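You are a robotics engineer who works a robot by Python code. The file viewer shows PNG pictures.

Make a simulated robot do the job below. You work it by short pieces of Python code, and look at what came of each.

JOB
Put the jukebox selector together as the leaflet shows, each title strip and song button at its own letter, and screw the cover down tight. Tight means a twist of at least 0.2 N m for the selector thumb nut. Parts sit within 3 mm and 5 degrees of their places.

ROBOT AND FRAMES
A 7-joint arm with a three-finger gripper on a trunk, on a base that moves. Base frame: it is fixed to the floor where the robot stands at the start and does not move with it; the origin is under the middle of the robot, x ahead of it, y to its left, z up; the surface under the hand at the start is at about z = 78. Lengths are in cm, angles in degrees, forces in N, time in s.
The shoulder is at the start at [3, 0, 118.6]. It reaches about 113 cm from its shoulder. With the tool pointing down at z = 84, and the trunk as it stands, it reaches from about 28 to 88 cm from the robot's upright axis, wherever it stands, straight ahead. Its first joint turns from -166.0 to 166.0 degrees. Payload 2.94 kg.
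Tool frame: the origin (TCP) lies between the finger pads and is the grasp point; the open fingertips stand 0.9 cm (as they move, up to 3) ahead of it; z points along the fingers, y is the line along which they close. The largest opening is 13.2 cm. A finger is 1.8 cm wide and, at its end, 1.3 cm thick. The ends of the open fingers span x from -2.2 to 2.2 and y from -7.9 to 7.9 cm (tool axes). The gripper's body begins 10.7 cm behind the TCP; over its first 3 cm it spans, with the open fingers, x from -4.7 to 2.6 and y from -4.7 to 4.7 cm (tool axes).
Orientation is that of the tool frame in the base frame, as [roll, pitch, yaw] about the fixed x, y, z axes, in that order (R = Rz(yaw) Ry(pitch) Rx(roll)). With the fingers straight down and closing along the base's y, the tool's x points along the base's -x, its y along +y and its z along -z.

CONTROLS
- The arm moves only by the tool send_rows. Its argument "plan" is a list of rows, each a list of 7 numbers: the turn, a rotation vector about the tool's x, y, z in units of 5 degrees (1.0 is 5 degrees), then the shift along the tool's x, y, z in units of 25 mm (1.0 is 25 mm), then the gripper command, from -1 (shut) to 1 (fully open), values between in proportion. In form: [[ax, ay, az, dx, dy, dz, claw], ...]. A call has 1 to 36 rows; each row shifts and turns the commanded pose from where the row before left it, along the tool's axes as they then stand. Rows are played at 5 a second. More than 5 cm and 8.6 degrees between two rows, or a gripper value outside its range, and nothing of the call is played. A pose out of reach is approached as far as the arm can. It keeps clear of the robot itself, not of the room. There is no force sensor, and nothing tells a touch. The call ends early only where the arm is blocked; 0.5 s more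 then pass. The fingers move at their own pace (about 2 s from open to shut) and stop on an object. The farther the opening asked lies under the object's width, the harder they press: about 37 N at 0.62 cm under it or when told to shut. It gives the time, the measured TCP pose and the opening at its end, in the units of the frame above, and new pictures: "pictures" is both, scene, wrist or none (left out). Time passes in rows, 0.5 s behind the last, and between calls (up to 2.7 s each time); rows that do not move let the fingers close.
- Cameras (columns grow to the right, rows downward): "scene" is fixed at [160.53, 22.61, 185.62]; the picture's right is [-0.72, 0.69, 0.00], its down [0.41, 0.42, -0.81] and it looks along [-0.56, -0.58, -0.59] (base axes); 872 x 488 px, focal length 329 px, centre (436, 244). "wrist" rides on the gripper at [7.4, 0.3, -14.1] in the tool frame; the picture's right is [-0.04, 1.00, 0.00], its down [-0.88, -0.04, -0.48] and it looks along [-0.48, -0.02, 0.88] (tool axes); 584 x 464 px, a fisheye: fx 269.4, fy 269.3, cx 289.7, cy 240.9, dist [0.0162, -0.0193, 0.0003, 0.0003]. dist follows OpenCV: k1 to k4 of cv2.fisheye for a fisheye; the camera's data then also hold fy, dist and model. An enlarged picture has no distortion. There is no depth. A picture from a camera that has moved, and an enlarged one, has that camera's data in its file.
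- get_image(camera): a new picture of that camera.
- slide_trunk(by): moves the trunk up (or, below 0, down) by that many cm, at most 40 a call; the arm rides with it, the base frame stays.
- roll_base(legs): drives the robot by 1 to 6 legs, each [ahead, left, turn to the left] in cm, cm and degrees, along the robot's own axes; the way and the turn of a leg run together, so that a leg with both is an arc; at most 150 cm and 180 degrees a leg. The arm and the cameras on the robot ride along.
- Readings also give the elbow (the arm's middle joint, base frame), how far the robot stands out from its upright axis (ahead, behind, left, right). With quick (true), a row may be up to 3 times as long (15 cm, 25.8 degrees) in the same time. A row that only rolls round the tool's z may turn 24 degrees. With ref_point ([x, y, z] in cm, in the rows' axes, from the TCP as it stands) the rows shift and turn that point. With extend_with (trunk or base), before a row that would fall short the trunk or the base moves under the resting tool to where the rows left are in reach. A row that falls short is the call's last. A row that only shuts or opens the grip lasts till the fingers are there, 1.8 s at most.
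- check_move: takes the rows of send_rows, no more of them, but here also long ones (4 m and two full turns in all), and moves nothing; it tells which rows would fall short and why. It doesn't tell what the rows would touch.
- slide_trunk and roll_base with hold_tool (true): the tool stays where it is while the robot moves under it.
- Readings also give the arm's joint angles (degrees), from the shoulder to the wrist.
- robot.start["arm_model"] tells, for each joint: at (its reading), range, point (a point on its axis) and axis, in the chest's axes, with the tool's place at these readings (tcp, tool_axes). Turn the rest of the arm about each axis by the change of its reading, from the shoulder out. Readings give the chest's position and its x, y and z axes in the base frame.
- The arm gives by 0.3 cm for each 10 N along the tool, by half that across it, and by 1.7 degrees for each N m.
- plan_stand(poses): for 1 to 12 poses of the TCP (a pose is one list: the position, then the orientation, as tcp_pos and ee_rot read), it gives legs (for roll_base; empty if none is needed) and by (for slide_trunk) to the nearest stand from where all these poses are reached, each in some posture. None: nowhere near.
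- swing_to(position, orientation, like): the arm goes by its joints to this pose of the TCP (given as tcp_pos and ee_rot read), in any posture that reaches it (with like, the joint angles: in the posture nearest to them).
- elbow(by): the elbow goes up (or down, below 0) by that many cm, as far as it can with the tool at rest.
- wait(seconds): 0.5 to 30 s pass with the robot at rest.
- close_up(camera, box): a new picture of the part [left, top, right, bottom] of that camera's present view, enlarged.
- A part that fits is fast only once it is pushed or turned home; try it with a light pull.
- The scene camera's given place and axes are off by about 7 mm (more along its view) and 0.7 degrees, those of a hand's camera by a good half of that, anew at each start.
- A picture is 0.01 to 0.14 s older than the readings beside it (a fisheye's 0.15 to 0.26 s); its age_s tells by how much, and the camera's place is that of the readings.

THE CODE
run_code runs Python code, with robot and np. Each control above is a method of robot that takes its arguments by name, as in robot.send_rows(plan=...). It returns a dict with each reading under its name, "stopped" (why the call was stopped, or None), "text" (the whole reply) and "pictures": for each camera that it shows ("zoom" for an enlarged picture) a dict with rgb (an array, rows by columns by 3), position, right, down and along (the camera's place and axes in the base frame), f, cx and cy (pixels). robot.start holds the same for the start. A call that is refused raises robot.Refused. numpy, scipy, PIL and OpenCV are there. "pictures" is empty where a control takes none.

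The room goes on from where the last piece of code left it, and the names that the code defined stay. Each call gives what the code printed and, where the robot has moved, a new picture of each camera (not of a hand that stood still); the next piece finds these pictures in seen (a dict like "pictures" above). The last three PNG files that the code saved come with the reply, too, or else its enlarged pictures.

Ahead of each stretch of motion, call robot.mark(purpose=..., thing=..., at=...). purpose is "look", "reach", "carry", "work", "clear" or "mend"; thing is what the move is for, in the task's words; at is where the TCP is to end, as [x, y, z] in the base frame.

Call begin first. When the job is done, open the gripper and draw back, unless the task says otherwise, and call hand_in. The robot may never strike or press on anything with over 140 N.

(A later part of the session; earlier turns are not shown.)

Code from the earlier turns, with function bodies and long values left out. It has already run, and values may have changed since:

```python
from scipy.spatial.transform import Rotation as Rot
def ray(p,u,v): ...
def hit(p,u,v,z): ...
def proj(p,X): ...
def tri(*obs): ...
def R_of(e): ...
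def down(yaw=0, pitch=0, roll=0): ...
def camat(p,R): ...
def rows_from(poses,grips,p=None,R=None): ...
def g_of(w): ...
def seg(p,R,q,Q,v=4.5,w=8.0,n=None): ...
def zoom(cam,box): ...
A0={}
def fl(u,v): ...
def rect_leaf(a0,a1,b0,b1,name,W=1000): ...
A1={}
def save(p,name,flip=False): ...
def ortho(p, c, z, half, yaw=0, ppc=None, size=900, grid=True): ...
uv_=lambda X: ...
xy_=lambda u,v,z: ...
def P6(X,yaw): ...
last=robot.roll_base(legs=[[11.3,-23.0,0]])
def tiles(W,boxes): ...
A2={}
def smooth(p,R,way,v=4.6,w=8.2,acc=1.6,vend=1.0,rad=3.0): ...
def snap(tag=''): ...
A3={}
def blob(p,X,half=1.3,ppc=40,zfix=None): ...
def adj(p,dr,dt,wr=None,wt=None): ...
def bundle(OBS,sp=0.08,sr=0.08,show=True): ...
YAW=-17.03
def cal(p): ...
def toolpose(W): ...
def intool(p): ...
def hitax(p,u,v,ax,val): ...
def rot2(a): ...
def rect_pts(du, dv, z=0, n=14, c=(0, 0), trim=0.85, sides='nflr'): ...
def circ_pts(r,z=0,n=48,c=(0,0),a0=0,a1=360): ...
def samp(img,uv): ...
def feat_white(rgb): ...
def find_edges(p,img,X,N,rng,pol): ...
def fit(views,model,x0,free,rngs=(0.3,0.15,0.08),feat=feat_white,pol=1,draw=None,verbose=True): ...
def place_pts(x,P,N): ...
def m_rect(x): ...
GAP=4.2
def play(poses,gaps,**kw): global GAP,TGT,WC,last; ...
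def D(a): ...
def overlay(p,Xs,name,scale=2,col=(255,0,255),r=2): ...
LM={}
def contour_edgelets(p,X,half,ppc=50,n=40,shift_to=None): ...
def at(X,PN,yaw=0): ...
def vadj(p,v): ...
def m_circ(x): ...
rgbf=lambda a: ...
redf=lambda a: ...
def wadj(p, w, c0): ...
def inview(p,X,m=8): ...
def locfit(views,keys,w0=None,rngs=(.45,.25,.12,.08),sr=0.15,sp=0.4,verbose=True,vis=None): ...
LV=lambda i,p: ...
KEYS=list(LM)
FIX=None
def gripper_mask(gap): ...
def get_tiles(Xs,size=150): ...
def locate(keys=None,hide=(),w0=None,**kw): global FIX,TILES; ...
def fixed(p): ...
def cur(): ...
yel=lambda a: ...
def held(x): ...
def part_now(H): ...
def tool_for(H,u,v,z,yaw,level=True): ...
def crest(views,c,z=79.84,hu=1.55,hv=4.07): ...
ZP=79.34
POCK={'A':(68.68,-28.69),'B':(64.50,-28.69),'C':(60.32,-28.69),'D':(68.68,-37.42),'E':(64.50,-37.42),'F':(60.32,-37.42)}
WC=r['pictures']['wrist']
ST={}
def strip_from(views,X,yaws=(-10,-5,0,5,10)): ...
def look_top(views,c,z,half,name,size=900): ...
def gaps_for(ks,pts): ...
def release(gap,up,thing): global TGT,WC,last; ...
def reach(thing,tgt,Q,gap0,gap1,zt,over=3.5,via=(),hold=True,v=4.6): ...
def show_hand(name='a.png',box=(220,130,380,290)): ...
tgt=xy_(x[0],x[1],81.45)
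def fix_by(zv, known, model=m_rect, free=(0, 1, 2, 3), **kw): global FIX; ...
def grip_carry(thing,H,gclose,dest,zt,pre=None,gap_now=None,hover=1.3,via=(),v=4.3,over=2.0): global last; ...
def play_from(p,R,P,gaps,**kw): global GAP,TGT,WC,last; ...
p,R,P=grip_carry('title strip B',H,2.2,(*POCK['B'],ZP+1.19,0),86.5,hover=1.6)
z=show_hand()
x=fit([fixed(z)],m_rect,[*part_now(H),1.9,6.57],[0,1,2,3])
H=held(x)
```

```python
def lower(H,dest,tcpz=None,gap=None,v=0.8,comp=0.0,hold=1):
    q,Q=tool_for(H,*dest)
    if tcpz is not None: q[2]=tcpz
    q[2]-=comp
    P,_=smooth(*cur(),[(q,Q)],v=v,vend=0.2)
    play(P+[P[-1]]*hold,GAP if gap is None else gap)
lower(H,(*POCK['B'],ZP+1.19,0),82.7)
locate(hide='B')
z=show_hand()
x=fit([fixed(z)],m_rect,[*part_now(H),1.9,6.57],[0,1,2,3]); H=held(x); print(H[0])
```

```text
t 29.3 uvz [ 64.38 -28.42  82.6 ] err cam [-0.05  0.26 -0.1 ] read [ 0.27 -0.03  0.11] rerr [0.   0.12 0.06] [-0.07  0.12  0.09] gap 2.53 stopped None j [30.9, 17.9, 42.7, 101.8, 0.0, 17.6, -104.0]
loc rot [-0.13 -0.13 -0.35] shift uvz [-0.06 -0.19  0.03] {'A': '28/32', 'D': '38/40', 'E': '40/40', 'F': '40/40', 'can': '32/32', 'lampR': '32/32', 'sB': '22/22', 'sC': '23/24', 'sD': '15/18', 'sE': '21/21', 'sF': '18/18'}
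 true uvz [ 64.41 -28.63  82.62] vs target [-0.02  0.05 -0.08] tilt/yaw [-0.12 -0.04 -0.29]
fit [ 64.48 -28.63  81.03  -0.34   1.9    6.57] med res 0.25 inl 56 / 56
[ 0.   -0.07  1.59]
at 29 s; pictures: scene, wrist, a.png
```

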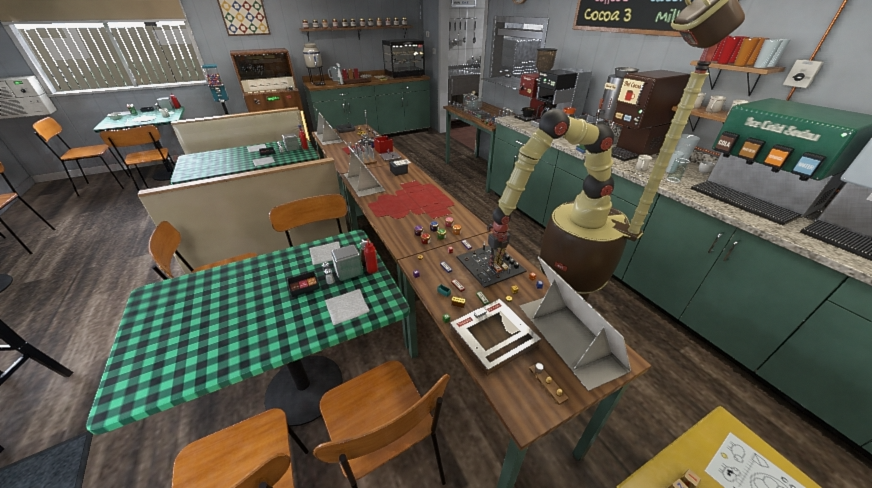

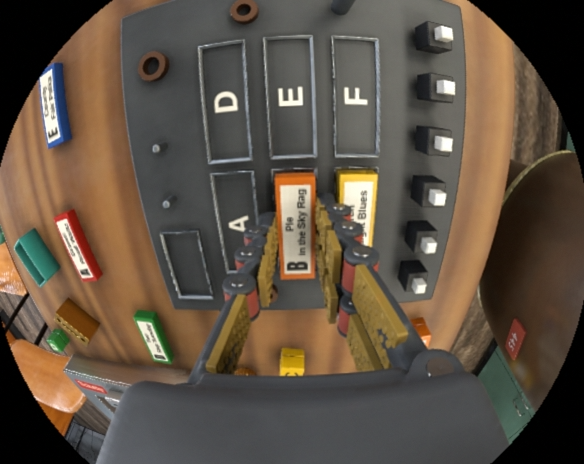

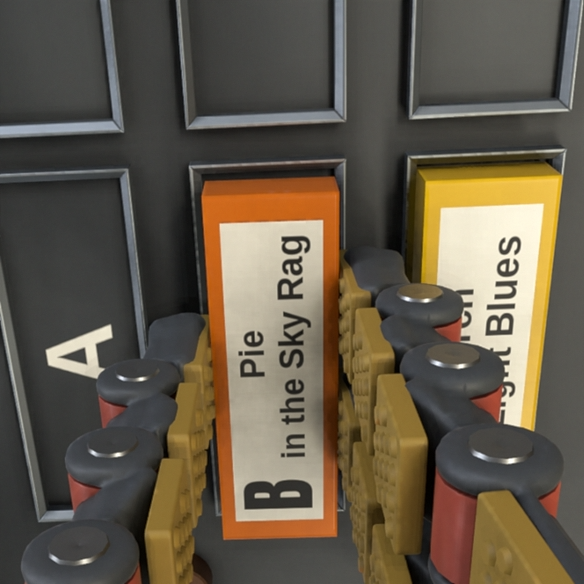

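```python
def release(gap,up,thing,lift=0.0):
    p,R=cur()
    robot.mark(purpose='clear',thing=thing,at=(p+[0,0,up]).tolist())
    global last,FIX
    rows=[[0,0,0,0,0,0,g_of(gap)]]
    if lift: rows=rows_from([(p+[0,0,lift],R)],[g_of(GAP)])+rows
    last=robot.send_rows(plan=rows)
    print('released, gap',last['finger_gap'],'t',last['clock'])
    if lift: FIX=(FIX[0],FIX[1]+np.r_[0,0,0,0,0,lift],FIX[2])
release(3.1,4,'title strip B',lift=0.1)
KEYS.remove('B')
x=ST['A']; tgt=xy_(x[0],x[1],81.58)
reach('title strip A',tgt,D(90+x[3]),3.1,3.9,86.3)
z=show_hand()
x=fix_by(z,ST['A'],rngs=(.45,.2,.1))
save(zoom('scene',[455,240,535,292]),'b.png')
```

```text
released, gap 3.12 t 30.2
t 32.4 uvz [ 86.24 -26.79  81.  ] err cam [-0.12  0.16 -0.58] read [ 0.17  0.05 -0.59] rerr [0.25 0.14 0.41] [0.14 0.18 0.36] gap 3.94 stopped None j [25.1, 42.1, 29.8, 71.0, 0.2, 37.0, -104.7]
fit [ 86.53 -26.63  79.16   6.55   1.9    6.57] med res 0.14 inl 56 / 56
 shift [-0.18 -0.33  0.17] tool [ 86.06 -27.12  81.17] part in tool [-0.12 -0.32  1.84]
at 32 s; pictures: scene, wrist, a.png, b.png
```

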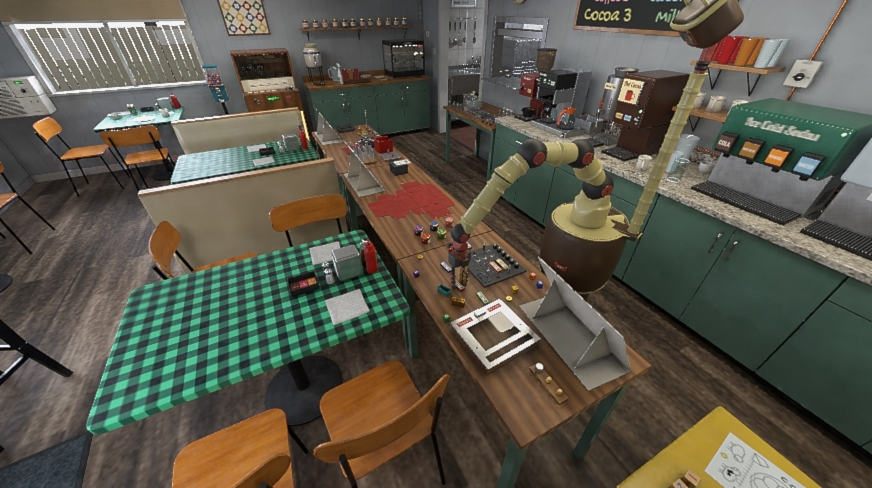

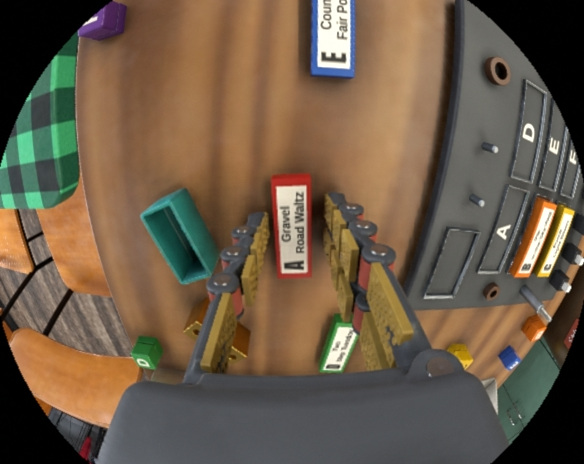

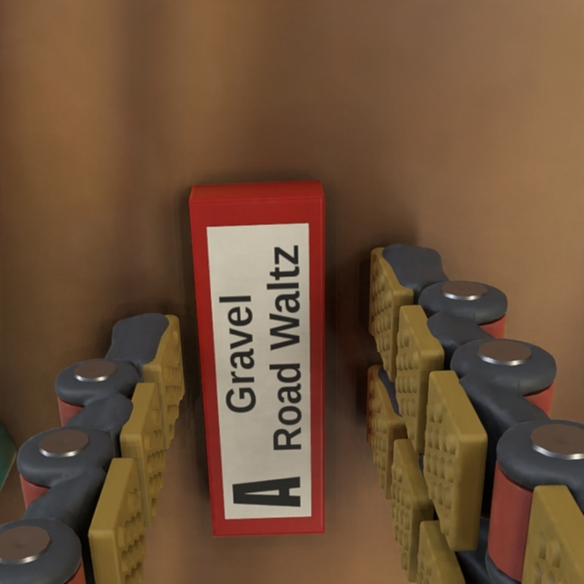

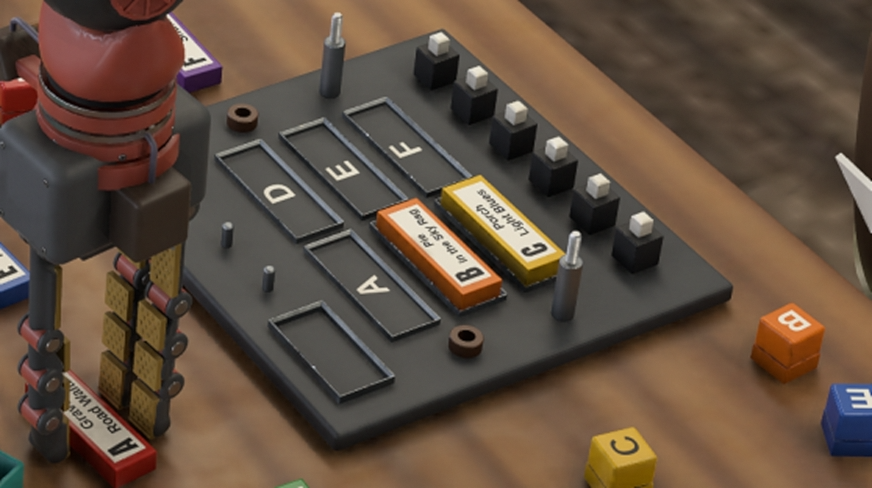

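```python
def pre_for(x,ztcp,a=90):
    q=xy_(x[0],x[1],ztcp); Q=D(a+x[3])
    return (q,Q),(Q.inv().apply(xy_(*x[:3])-q),Q.inv()*Rot.from_euler('z',YAW+x[3],degrees=True))
pre,H=pre_for(x,81.52)
p,R,P=grip_carry('title strip A',H,2.2,(*POCK['A'],ZP+1.19,0),86.3,pre=pre,hover=1.6)
play_from(p,R,P+[P[-1]],2.2)
locate(hide='A')
z=show_hand()
x=fit([fixed(z)],m_rect,[*part_now(H),1.9,6.57],[0,1,2,3]); H=held(x); print(H[0])
```

```text
gap after closing 2.5
t 36.4 uvz [ 68.62 -28.21  84.16] err cam [-0.06  0.48 -0.16] rerr [-0.62  0.08  0.01] gap 2.5 stopped None j [29.3, 19.6, 40.5, 97.2, -1.1, 22.3, -101.2]
loc rot [0.06 0.03 0.01] shift uvz [ 0.12 -0.25 -0.21] {'D': '38/40', 'E': '40/40', 'F': '40/40', 'can': '32/32', 'lampR': '32/32', 'lampL': '20/20', 'sA': '24/24', 'sB': '22/23', 'sC': '23/24', 'sD': '19/19', 'sE': '21/21', 'sF': '18/18'}
 true uvz [ 68.73 -28.45  83.95] vs target [ 0.05  0.24 -0.37] tilt/yaw [-0.57 -0.06  0.02]
fit [ 68.8  -28.51  81.88  -0.23   1.9    6.57] med res 0.14 inl 56 / 56
[ 0.04 -0.07  2.07]
at 36 s; pictures: scene, wrist, a.png
```

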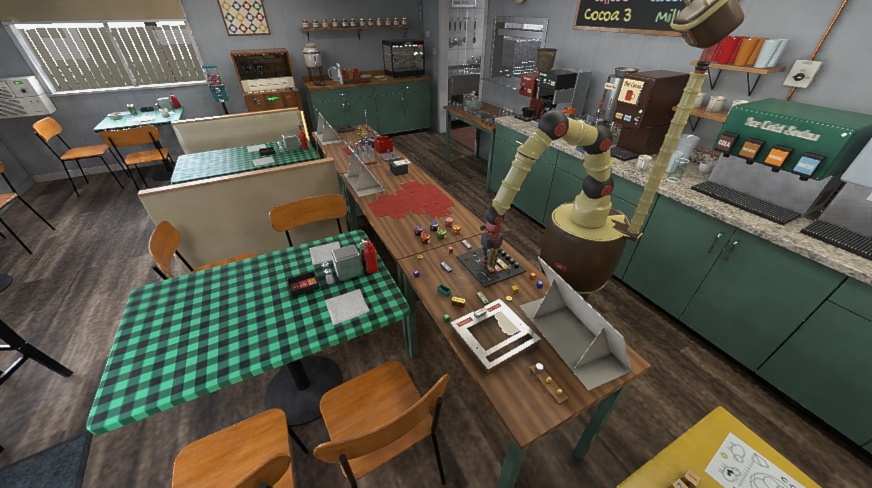

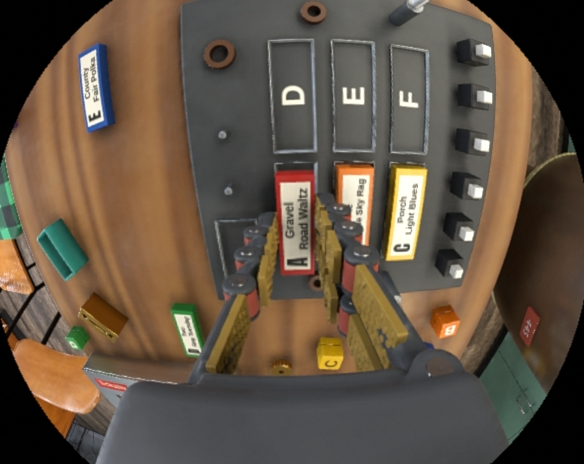

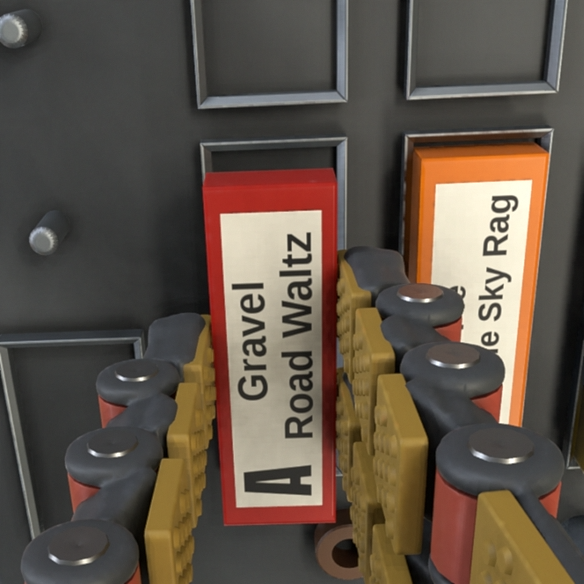

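```python
def check_strip(k,add=True):
    X=xy_(*POCK[k],ZP+1.19); uv=proj(fixed(WC),X)
    zz=fixed(zoom('wrist',[uv[0]-65,max(uv[1]-65,0),uv[0]+65,max(uv[1]-65,0)+130]))
    x=fit([zz],m_rect,[*POCK[k],ZP+1.19,0,1.9,6.57],[0,1,2,3],rngs=(.25,.12,.08),verbose=False)
    print('strip',k,'off',x[:4]-[*POCK[k],ZP+1.19,0])
    if add:
        LM['l'+k]=(*place_pts(x,*rect_pts(1.9,6.57,n=10)),1)
        if 'l'+k not in KEYS: KEYS.append('l'+k)
    return x
check_strip('C')
lower(H,(*POCK['A'],ZP+1.19,0),82.8)
locate(hide='A')
z=show_hand()
x=fit([fixed(z)],m_rect,[*part_now(H),1.9,6.57],[0,1,2,3]); H=held(x); print(H[0])
```

```text
strip C off [0.04 0.04 0.11 0.07]
t 37.2 uvz [ 68.79 -28.53  83.12] err cam [0.18 0.12 0.32] read [0.25 0.07 0.25] rerr [-0.04 -0.16 -0.09] [-0.09 -0.29 -0.22] gap 2.5 stopped None j [29.7, 20.8, 41.0, 96.5, 0.2, 21.3, -102.9]
loc rot [-0.16 -0.08 -0.11] shift uvz [-0.07 -0.07 -0.1 ] {'D': '38/40', 'E': '40/40', 'F': '40/40', 'can': '32/32', 'lampR': '32/32', 'lampL': '18/18', 'sA': '24/24', 'sB': '19/20', 'sC': '22/24', 'sD': '16/18', 'sE': '18/18', 'sF': '18/18', 'lC': '35/35'}
 true uvz [ 68.77 -28.63  83.01] vs target [0.15 0.02 0.21] tilt/yaw [-0.12 -0.29 -0.2 ]
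fit [ 68.84 -28.69  80.98  -0.2    1.9    6.57] med res 0.09 inl 56 / 56
[ 0.06 -0.07  2.03]
at 37 s; pictures: scene, wrist, a.png
```

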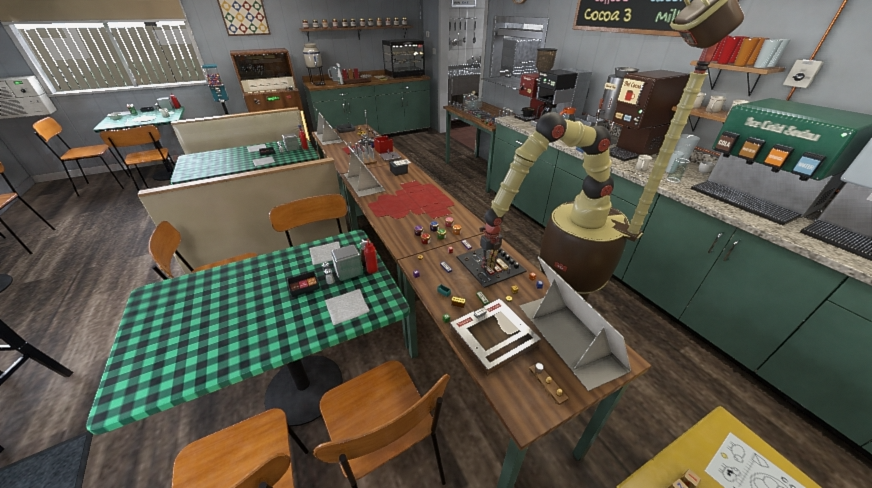

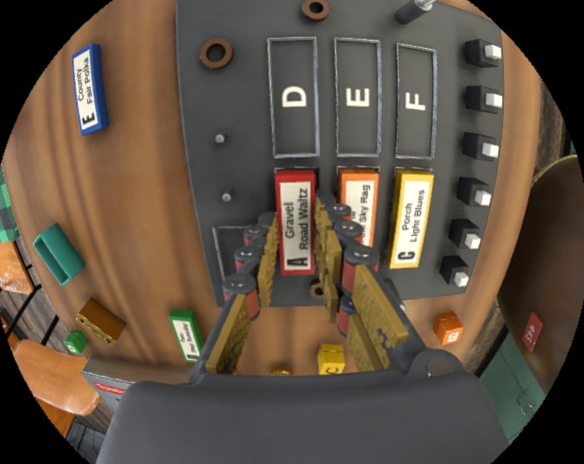

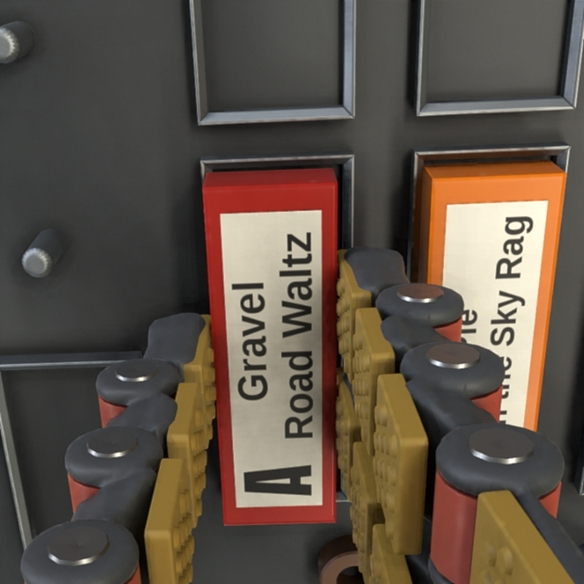

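```python
def setdown(thing,H,dest,tcpz,gap,up=4):
    """last small step, then open. Returns the pose that the hand is left at."""
    global last
    q,Q=tool_for(H,*dest)
    if tcpz is not None: q[2]=tcpz
    last=robot.send_rows(plan=rows_from([(q,Q),(q,Q)],[g_of(GAP)]*2))
    print('step: read z',last['tcp_pos'][2])
    robot.mark(purpose='clear',thing=thing,at=(q+[0,0,up]).tolist())
    last=robot.send_rows(plan=[[0,0,0,0,0,0,g_of(gap)]]); print('released',last['finger_gap'],last['clock'])
    return q,Q
def reach(thing,tgt,Q,gap0,gap1,zt,over=3.5,via=(),start=None,v=4.6):
    p,R=start or cur()
    robot.mark(purpose='reach',thing=thing,at=tgt.tolist())
    way=[(np.r_[p[:2],zt],None),*via,(np.r_[tgt[:2],max(zt,tgt[2]+over)],Q),(tgt,None)]
    P,ks=smooth(p,R,way,v=v,vend=0.5,rad=1.6)
    G=gaps_for(ks,[(0.9,gap0),(1.05,gap1)])
    play_from(p,R,P+[P[-1]],G+[G[-1]])
s=setdown('title strip A',H,(*POCK['A'],ZP+1.19,0),82.78,3.1)
KEYS.remove('A')
x=ST['F']; tgt=xy_(x[0],x[1],81.85)
# the way passes behind the right stud (top at z 84.7)
reach('title strip F',tgt,D(90+x[3]),3.1,3.9,87.0,start=s,via=[(xy_(68.5,-44,87.5),None)])
z=show_hand()
x=fix_by(z,ST['F'],rngs=(.45,.2,.1))
save(zoom('scene',[455,235,535,292]),'b.png')
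```

```text
step: read z 82.71
released 3.05 38.6
t 41.1 uvz [ 66.15 -52.2   81.79] err cam [-0.02  0.22 -0.06] rerr [ 0.61 -0.06 -0.03] gap 3.85 stopped None j [54.4, 30.4, 36.5, 84.6, 0.8, 28.6, -126.0]
fit [ 66.29 -52.5   79.19  -2.06   1.9    6.57] med res 0.16 inl 56 / 56
 shift [-0.12  0.08  0.14] tool [ 66.03 -52.11  81.93] part in tool [ 0.32 -0.16  2.6 ]
at 41 s; pictures: scene, wrist, a.png, b.png
```

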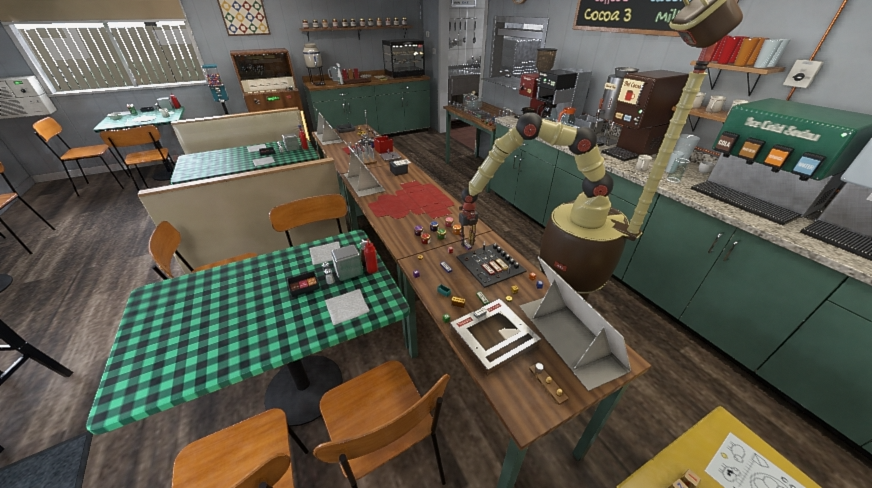

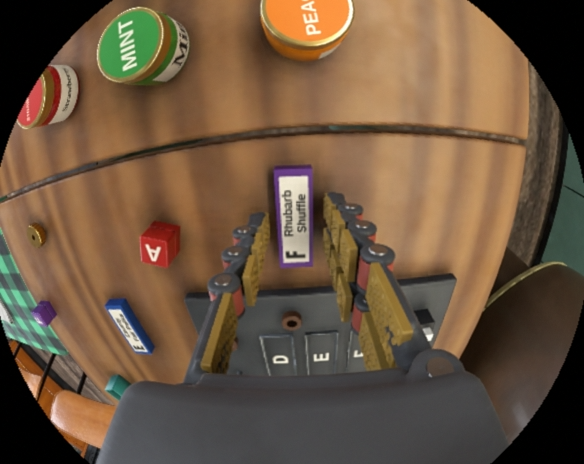

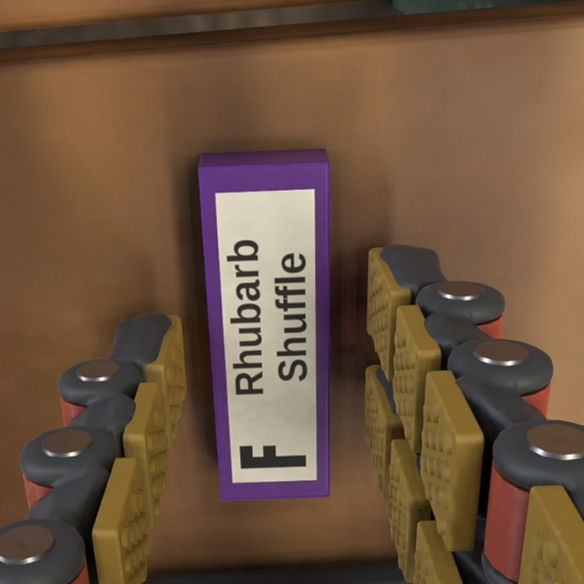

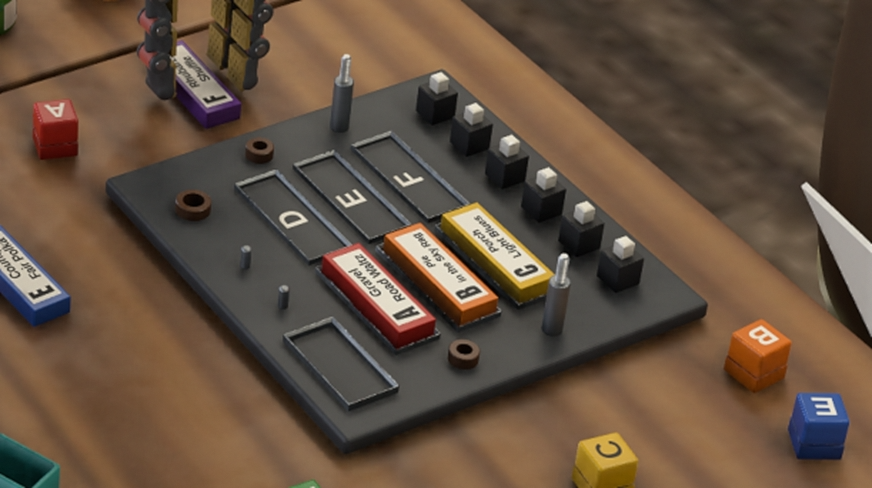

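```python
pre,H=pre_for(x,81.48)
p,R,P=grip_carry('title strip F',H,2.2,(*POCK['F'],ZP+1.19,0),89.3,pre=pre,hover=1.4)
print([uv_(a).round(1).tolist() for a,_ in P])
play_from(p,R,P+[P[-1]],2.2)
locate(hide='F')
z=show_hand()
x=fit([fixed(z)],m_rect,[*part_now(H),1.9,6.57],[0,1,2,3],rngs=(.4,.2,.1)); H=held(x); print(H[0])
```

```text
gap after closing 2.52
[[66.2, -52.4, 83.5], [66.2, -52.4, 86.9], [65.3, -50.2, 89.3], [63.8, -46.4, 89.3], [62.3, -42.5, 89.3], [60.9, -38.8, 89.3], [60.3, -37.4, 87.1], [60.3, -37.4, 85.1], [60.3, -37.4, 84.1]]
t 44.7 uvz [ 60.48 -37.36  83.87] err cam [ 0.16  0.06 -0.21] rerr [-0.15  0.2   0.06] gap 2.52 stopped None j [43.4, 14.9, 43.7, 102.8, -0.6, 18.4, -115.7]
loc rot [ 0.04 -0.1  -0.07] shift uvz [ 0.07 -0.34  0.24] {'D': '38/40', 'E': '29/29', 'can': '32/32', 'lampR': '32/32', 'sE': '19/19', 'sF': '22/23', 'lC': '40/40'}
 true uvz [ 60.58 -37.68  84.12] vs target [ 0.26 -0.26  0.04] tilt/yaw [-0.14  0.06 -0.01]
fit [ 60.64 -37.68  82.09  -0.3    1.9    6.57] med res 0.08 inl 56 / 56
[-0.   -0.07  2.02]
at 45 s; pictures: scene, wrist, a.png
```

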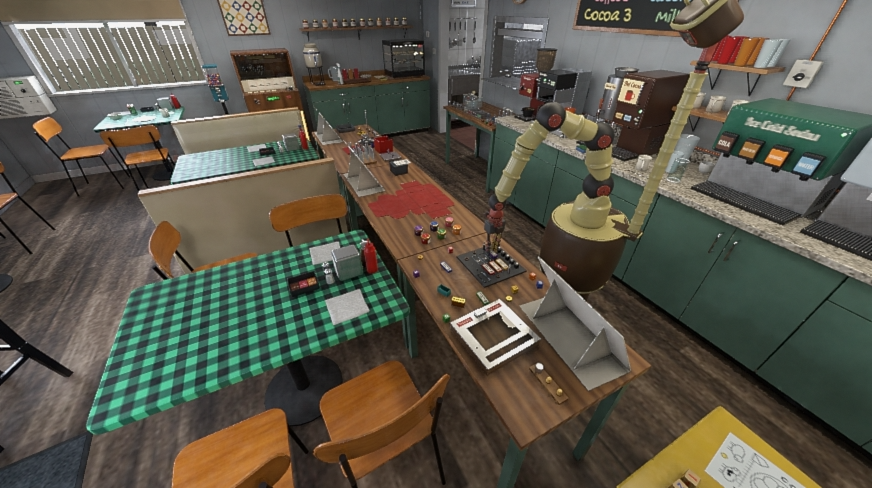

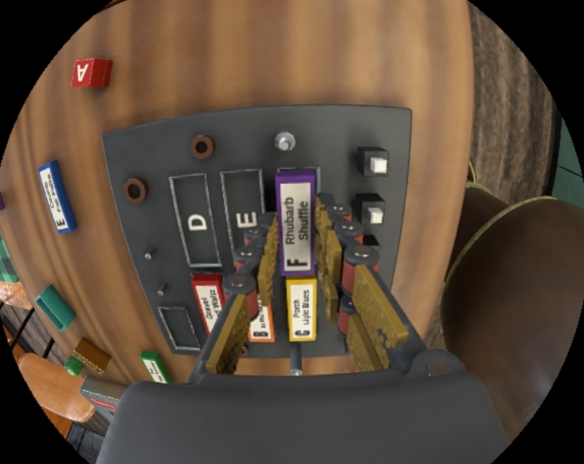

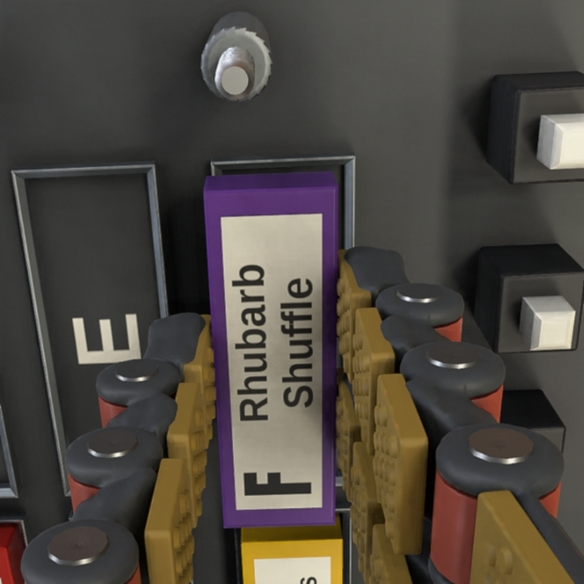

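```python
STUDV=[fixed(z)]
lower(H,(*POCK['F'],ZP+1.19,0),82.85)
locate(hide='F')
z=show_hand(); STUDV.append(fixed(z))
x=fit([fixed(z)],m_rect,[*part_now(H),1.9,6.57],[0,1,2,3]); H=held(x); print(H[0])
```

```text
t 45.5 uvz [ 60.17 -37.34  82.75] err cam [-0.08  0.09 -0.1 ] read [ 0.1  -0.01  0.02] rerr [-0.15  0.33  0.2 ] [-0.11  0.34  0.33] gap 2.52 stopped None j [43.3, 16.0, 44.4, 102.4, -0.6, 17.1, -116.1]
loc rot [-0.06 -0.13 -0.42] shift uvz [ 0.04 -0.08  0.2 ] {'D': '36/40', 'E': '30/30', 'can': '32/32', 'lampR': '31/32', 'sE': '12/12', 'sF': '23/24', 'lC': '40/40'}
 true uvz [ 60.31 -37.42  82.94] vs target [0.05 0.01 0.09] tilt/yaw [-0.26  0.13 -0.22]
fit [ 60.37 -37.42  80.9   -0.21   1.9    6.57] med res 0.1 inl 56 / 56
[-0.01 -0.07  2.04]
at 45 s; pictures: scene, wrist, a.png
```

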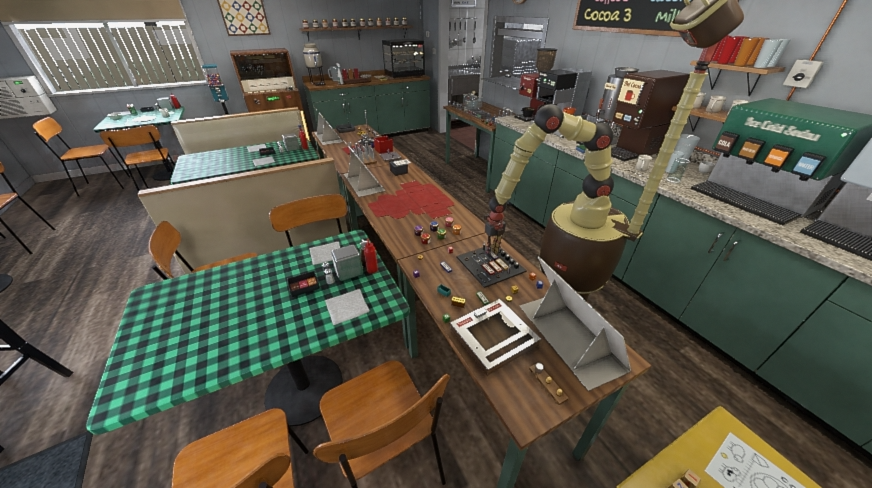

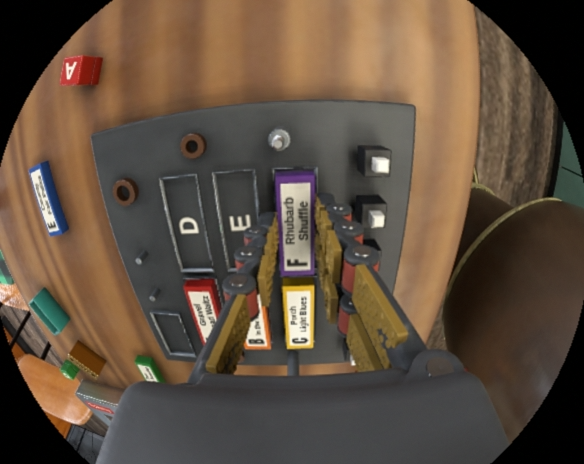

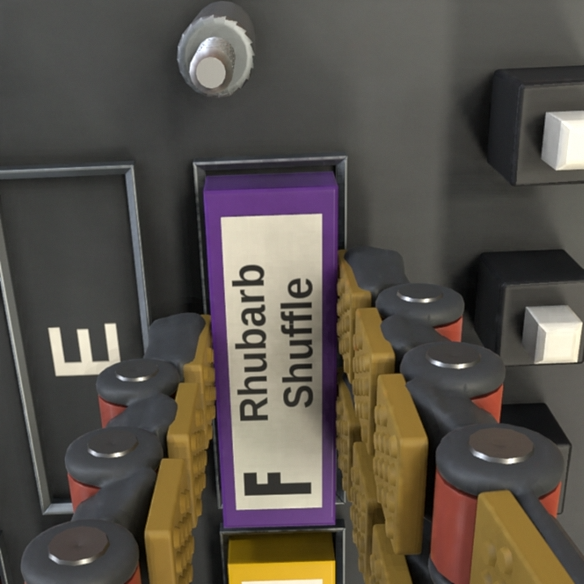

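```python
s=setdown('title strip F',H,(*POCK['F'],ZP+1.19,0),82.76,3.1)
KEYS.remove('F')
x=ST['E']; tgt=xy_(x[0],x[1],81.85)
reach('title strip E',tgt,D(90+x[3]),3.1,3.9,86.3,start=s)
z=show_hand()
x=fix_by(z,ST['E'],rngs=(.45,.2,.1))
save(zoom('scene',[455,235,535,292]),'b.png')
```

```text
step: read z 82.87
released 3.19 46.8
t 49.4 uvz [ 84.96 -40.64  81.76] err cam [-0.27  0.44 -0.09] rerr [0.48 0.07 0.24] gap 3.85 stopped None j [36.9, 43.9, 28.8, 67.1, 0.7, 40.1, -114.3]
fit [ 85.17 -40.84  79.3    4.     1.9    6.57] med res 0.15 inl 56 / 56
 shift [ 0.06 -0.24  0.03] tool [ 85.02 -40.87  81.79] part in tool [ 0.23 -0.2   2.46]
at 49 s; pictures: scene, wrist, a.png, b.png
```

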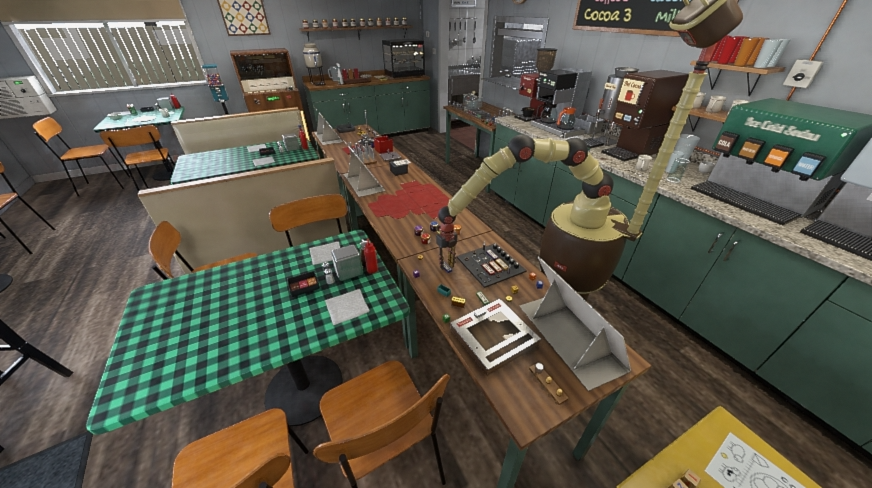

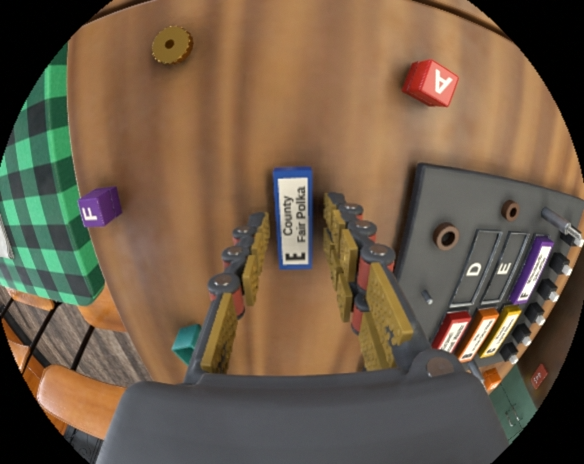

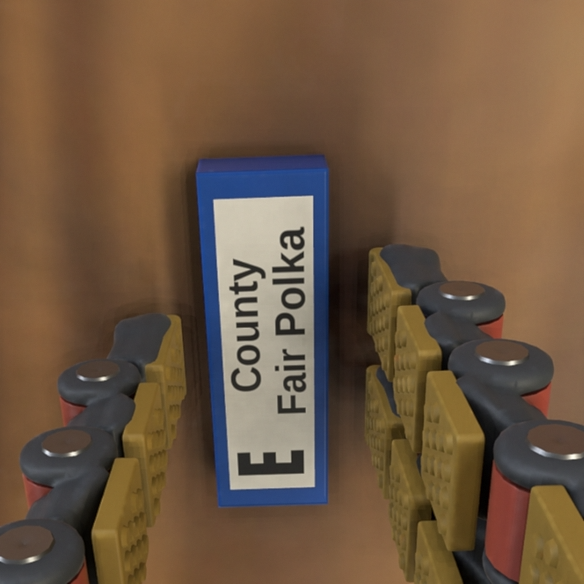

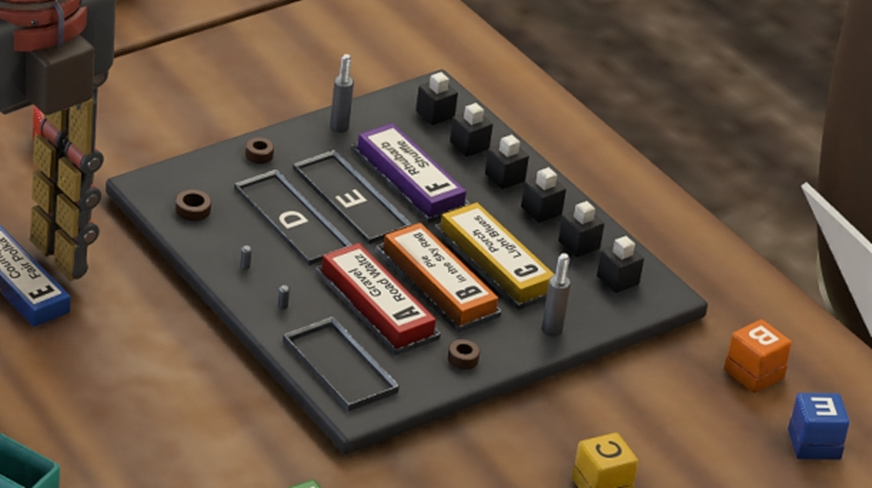

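```python
def view_of(X,size=100):
    uv=proj(fixed(WC),np.array(X,float)); c=np.clip(uv,size/2,np.array([584,464])-size/2)
    return fixed(zoom('wrist',[c[0]-size/2,c[1]-size/2,c[0]+size/2,c[1]+size/2]))
PV={k:[] for k in ['bA','bB','bC','bD','bE','bF','nutR','nutL','box','mech','can','cover']}
PV['bA'].append(fixed(zoom('wrist',[380,35,480,135])));PV['bF'].append(fixed(zoom('wrist',[50,155,150,255])));PV['nutR'].append(fixed(zoom('wrist',[122,0,222,100])))
pre,H=pre_for(x,81.5)
p,R,P=grip_carry('title strip E',H,2.2,(*POCK['E'],ZP+1.19,0),86.5,pre=pre,hover=1.5)
play_from(p,R,P+[P[-1]],2.2)
locate(hide='E')
z=show_hand(); STUDV.append(fixed(z))
x=fit([fixed(z)],m_rect,[*part_now(H),1.9,6.57],[0,1,2,3],rngs=(.4,.2,.1)); H=held(x); print(H[0])
```

```text
gap after closing 2.54
t 53.6 uvz [ 64.36 -37.55  84.04] err cam [-0.14 -0.13 -0.16] rerr [-0.27 -0.03  0.12] gap 2.54 stopped None j [41.5, 17.8, 42.4, 98.2, -0.2, 21.2, -114.3]
loc rot [ 0.01 -0.13 -0.01] shift uvz [-0.05 -0.16 -0.21] {'D': '27/29', 'can': '32/32', 'lampR': '32/32', 'lampL': '32/32', 'sD': '23/23', 'sE': '23/24', 'sF': '18/19'}
 true uvz [ 64.34 -37.69  83.84] vs target [-0.16 -0.27 -0.36] tilt/yaw [-0.2  -0.23  0.11]
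fit [ 64.42 -37.75  81.78  -0.26   1.9    6.57] med res 0.11 inl 56 / 56
[ 0.05 -0.07  2.05]
at 54 s; pictures: scene, wrist, a.png
```

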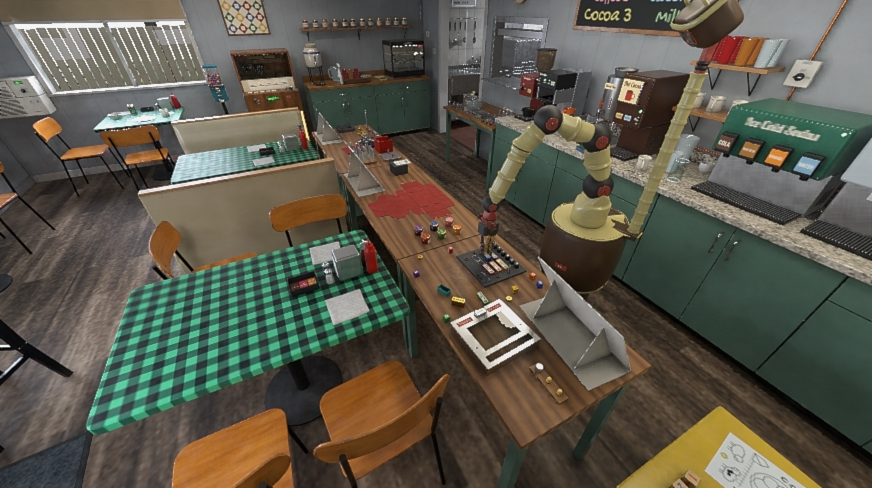

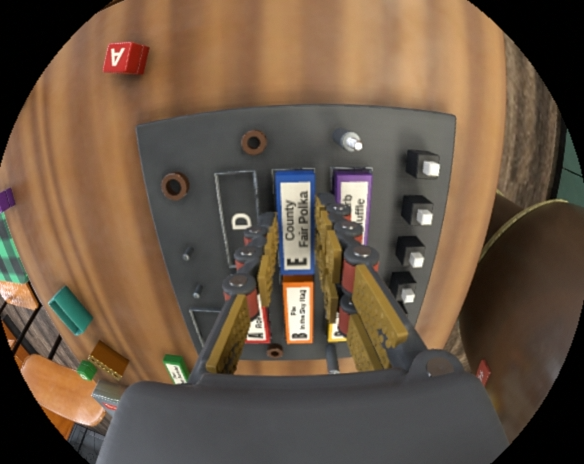

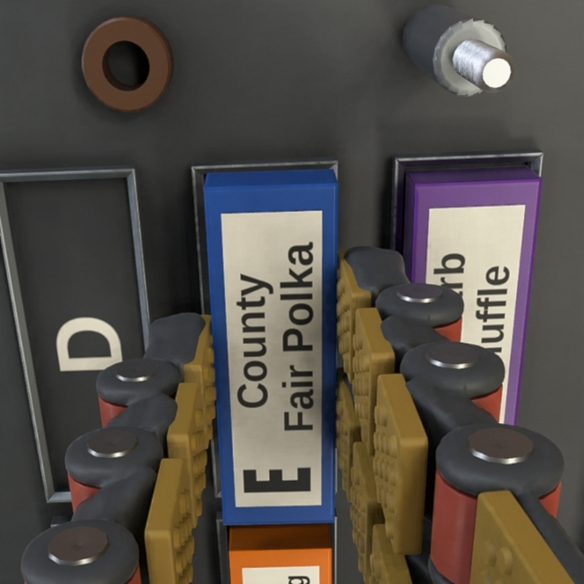

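```python
check_strip('B')
lower(H,(*POCK['E'],ZP+1.19,0),82.85)
locate(hide='E')
z=show_hand(); STUDV.append(fixed(z))
x=fit([fixed(z)],m_rect,[*part_now(H),1.9,6.57],[0,1,2,3]); H=held(x); print(H[0])
```

```text
strip B off [-0.08  0.04  0.14  0.09]
t 54.2 uvz [ 64.56 -37.08  82.98] err cam [0.13 0.29 0.13] read [0.14 0.04 0.18] rerr [-0.21 -0.03 -0.18] [-0.22 -0.04 -0.34] gap 2.54 stopped None j [41.0, 18.9, 42.9, 97.5, -0.3, 20.4, -113.8]
loc rot [-0.08 -0.1  -0.09] shift uvz [-0.17 -0.34  0.29] {'D': '24/29', 'can': '32/32', 'lampR': '32/32', 'lampL': '32/32', 'sD': '22/22', 'sE': '23/24', 'sF': '20/22', 'lB': '40/40'}
 true uvz [ 64.43 -37.44  83.27] vs target [-0.   -0.06  0.42] tilt/yaw [-0.24 -0.21 -0.27]
fit [ 64.51 -37.49  81.21  -0.25   1.9    6.57] med res 0.12 inl 56 / 56
[ 0.05 -0.07  2.06]
at 54 s; pictures: scene, wrist, a.png
```

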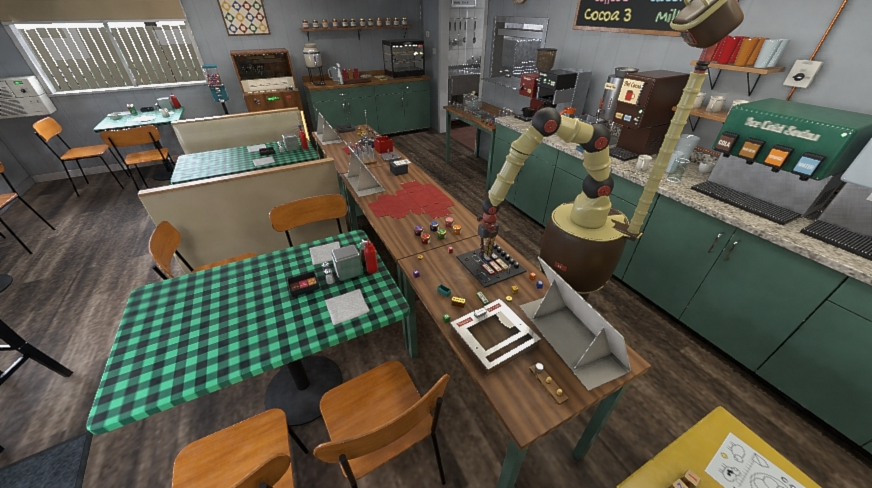

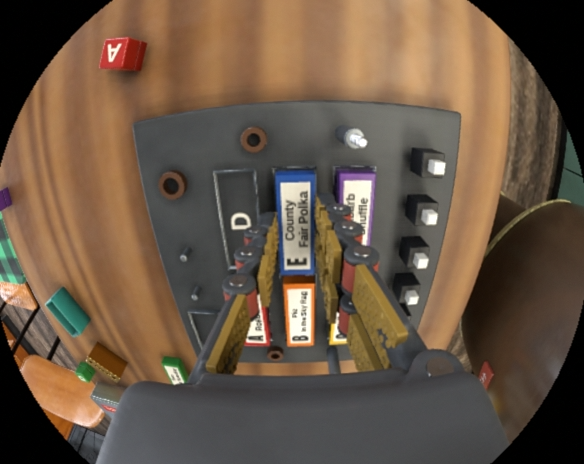

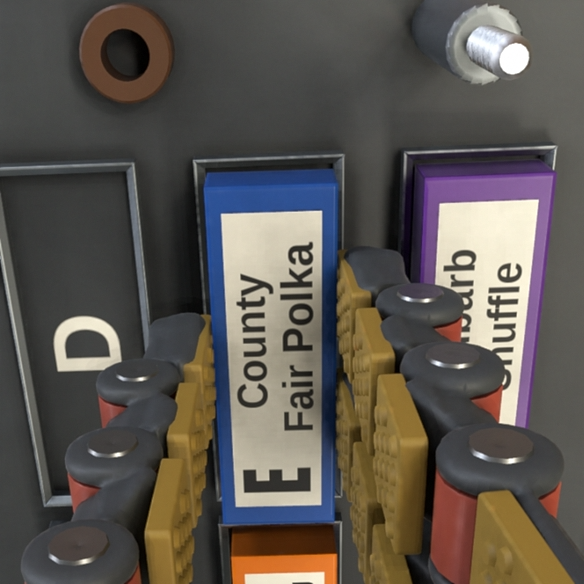

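```python
s=setdown('title strip E',H,(*POCK['E'],ZP+1.19,0),82.76,3.1)
KEYS.remove('E')
x=ST['D']; tgt=xy_(x[0],x[1],81.9)
reach('title strip D',tgt,D(90+x[3]),3.1,3.9,86.3,start=s)
z=show_hand()
x=fix_by(z,ST['D'],rngs=(.45,.2,.1))
save(zoom('scene',[455,235,535,292]),'b.png')
```

```text
step: read z 82.92
released 3.04 55.5
t 57.9 uvz [ 81.18 -14.35  81.38] err cam [ 0.24  0.47 -0.52] rerr [0.37 0.52 0.48] gap 3.93 stopped None j [14.1, 34.3, 35.2, 78.7, 0.6, 31.9, -84.8]
fit [ 80.96 -14.56  79.04  -2.94   1.9    6.57] med res 0.18 inl 56 / 56
 shift [-0.02 -0.25  0.29] tool [ 81.16 -14.6   81.67] part in tool [0.23 0.18 2.34]
at 58 s; pictures: scene, wrist, a.png, b.png
```

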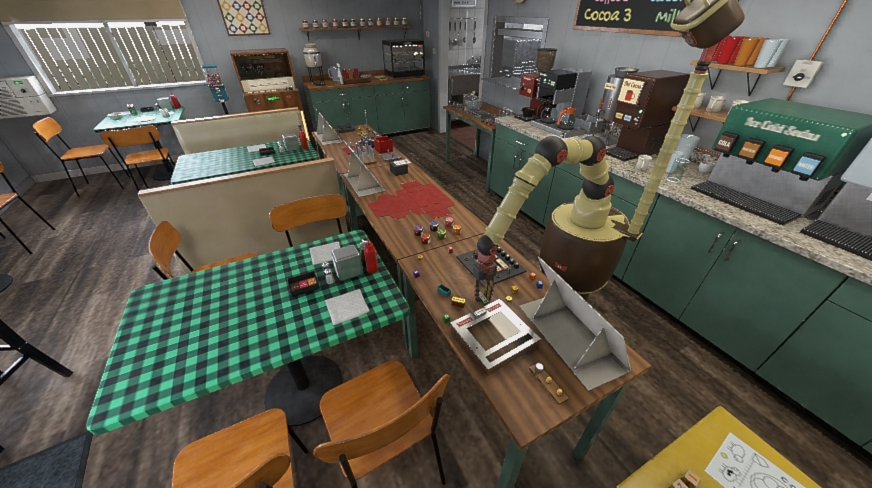

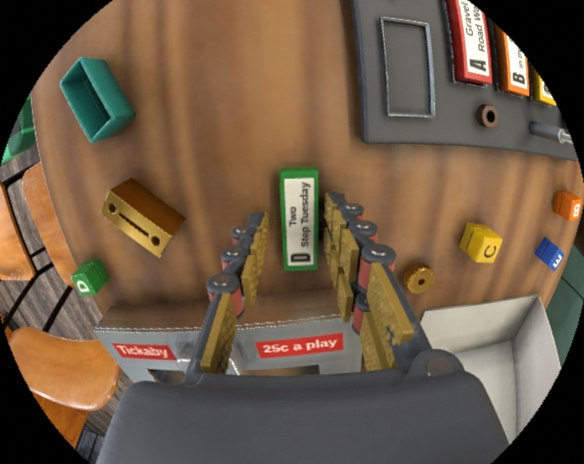

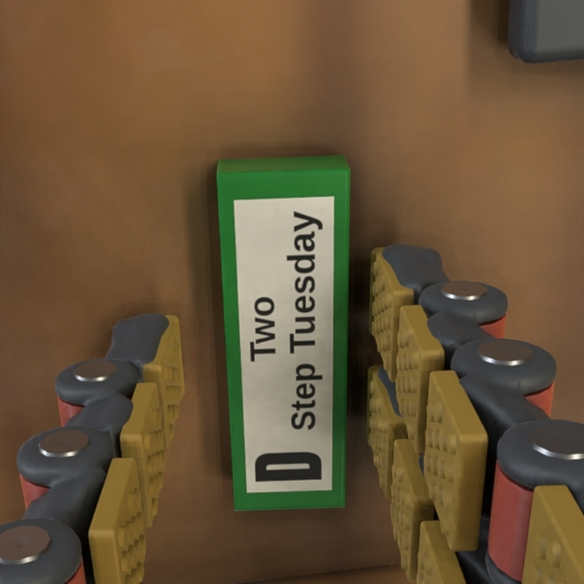

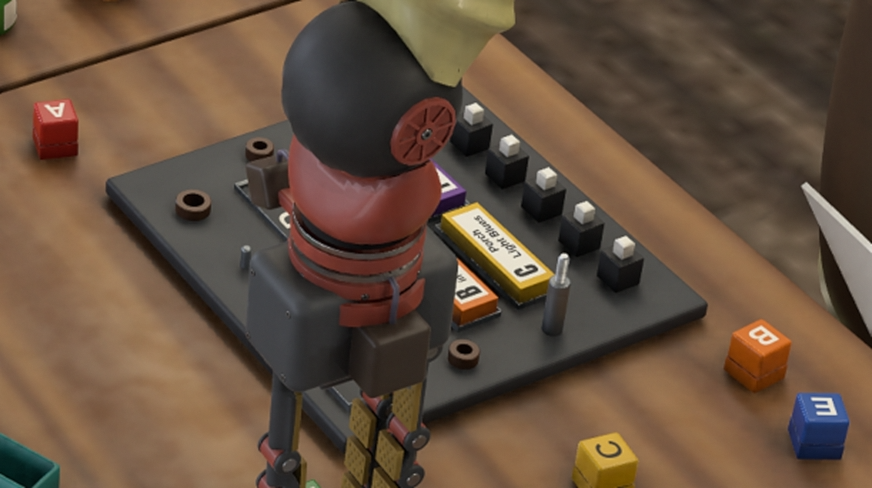

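```python
PV['box'].append(fixed(zoom('wrist',[45,45,155,155])));PV['mech'].append(fixed(zoom('wrist',[88,162,198,272])));PV['bD'].append(fixed(zoom('wrist',[42,228,140,326])))
PV['bC'].append(fixed(zoom('wrist',[432,194,530,292])));PV['nutL'].append(fixed(zoom('wrist',[372,230,470,328])))
BOXP=fixed(zoom('wrist',[350,0,500,150]))
pre,H=pre_for(x,81.5)
p,R,P=grip_carry('title strip D',H,2.2,(*POCK['D'],ZP+1.19,0),86.5,pre=pre,hover=1.5)
play_from(p,R,P+[P[-1]],2.2)
locate(hide='D')
z=show_hand()
x=fit([fixed(z)],m_rect,[*part_now(H),1.9,6.57],[0,1,2,3],rngs=(.4,.2,.1)); H=held(x); print(H[0])
save(PV['box'][0],'b.png');save(PV['mech'][0],'c.png')
```

```text
gap after closing 2.53
t 61.7 uvz [ 68.56 -37.03  83.94] err cam [-0.12  0.39 -0.26] rerr [-0.17 -0.48 -0.46] gap 2.53 stopped None j [39.2, 21.3, 40.7, 93.1, 0.8, 24.3, -112.3]
loc rot [ 0.13 -0.01 -0.07] shift uvz [-0.13 -0.13 -0.16] {'can': '32/32', 'lampR': '32/32', 'lampL': '32/32', 'sC': '23/23', 'sD': '20/20', 'sE': '23/24', 'sF': '17/21'}
 true uvz [ 68.43 -37.12  83.8 ] vs target [-0.25  0.3  -0.4 ] tilt/yaw [ 0.11 -0.48 -0.53]
fit [ 68.52 -37.1   81.87  -0.81   1.9    6.57] med res 0.14 inl 56 / 56
[-0.02 -0.07  1.93]
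at 62 s; pictures: scene, wrist, a.png, b.png, c.png
```

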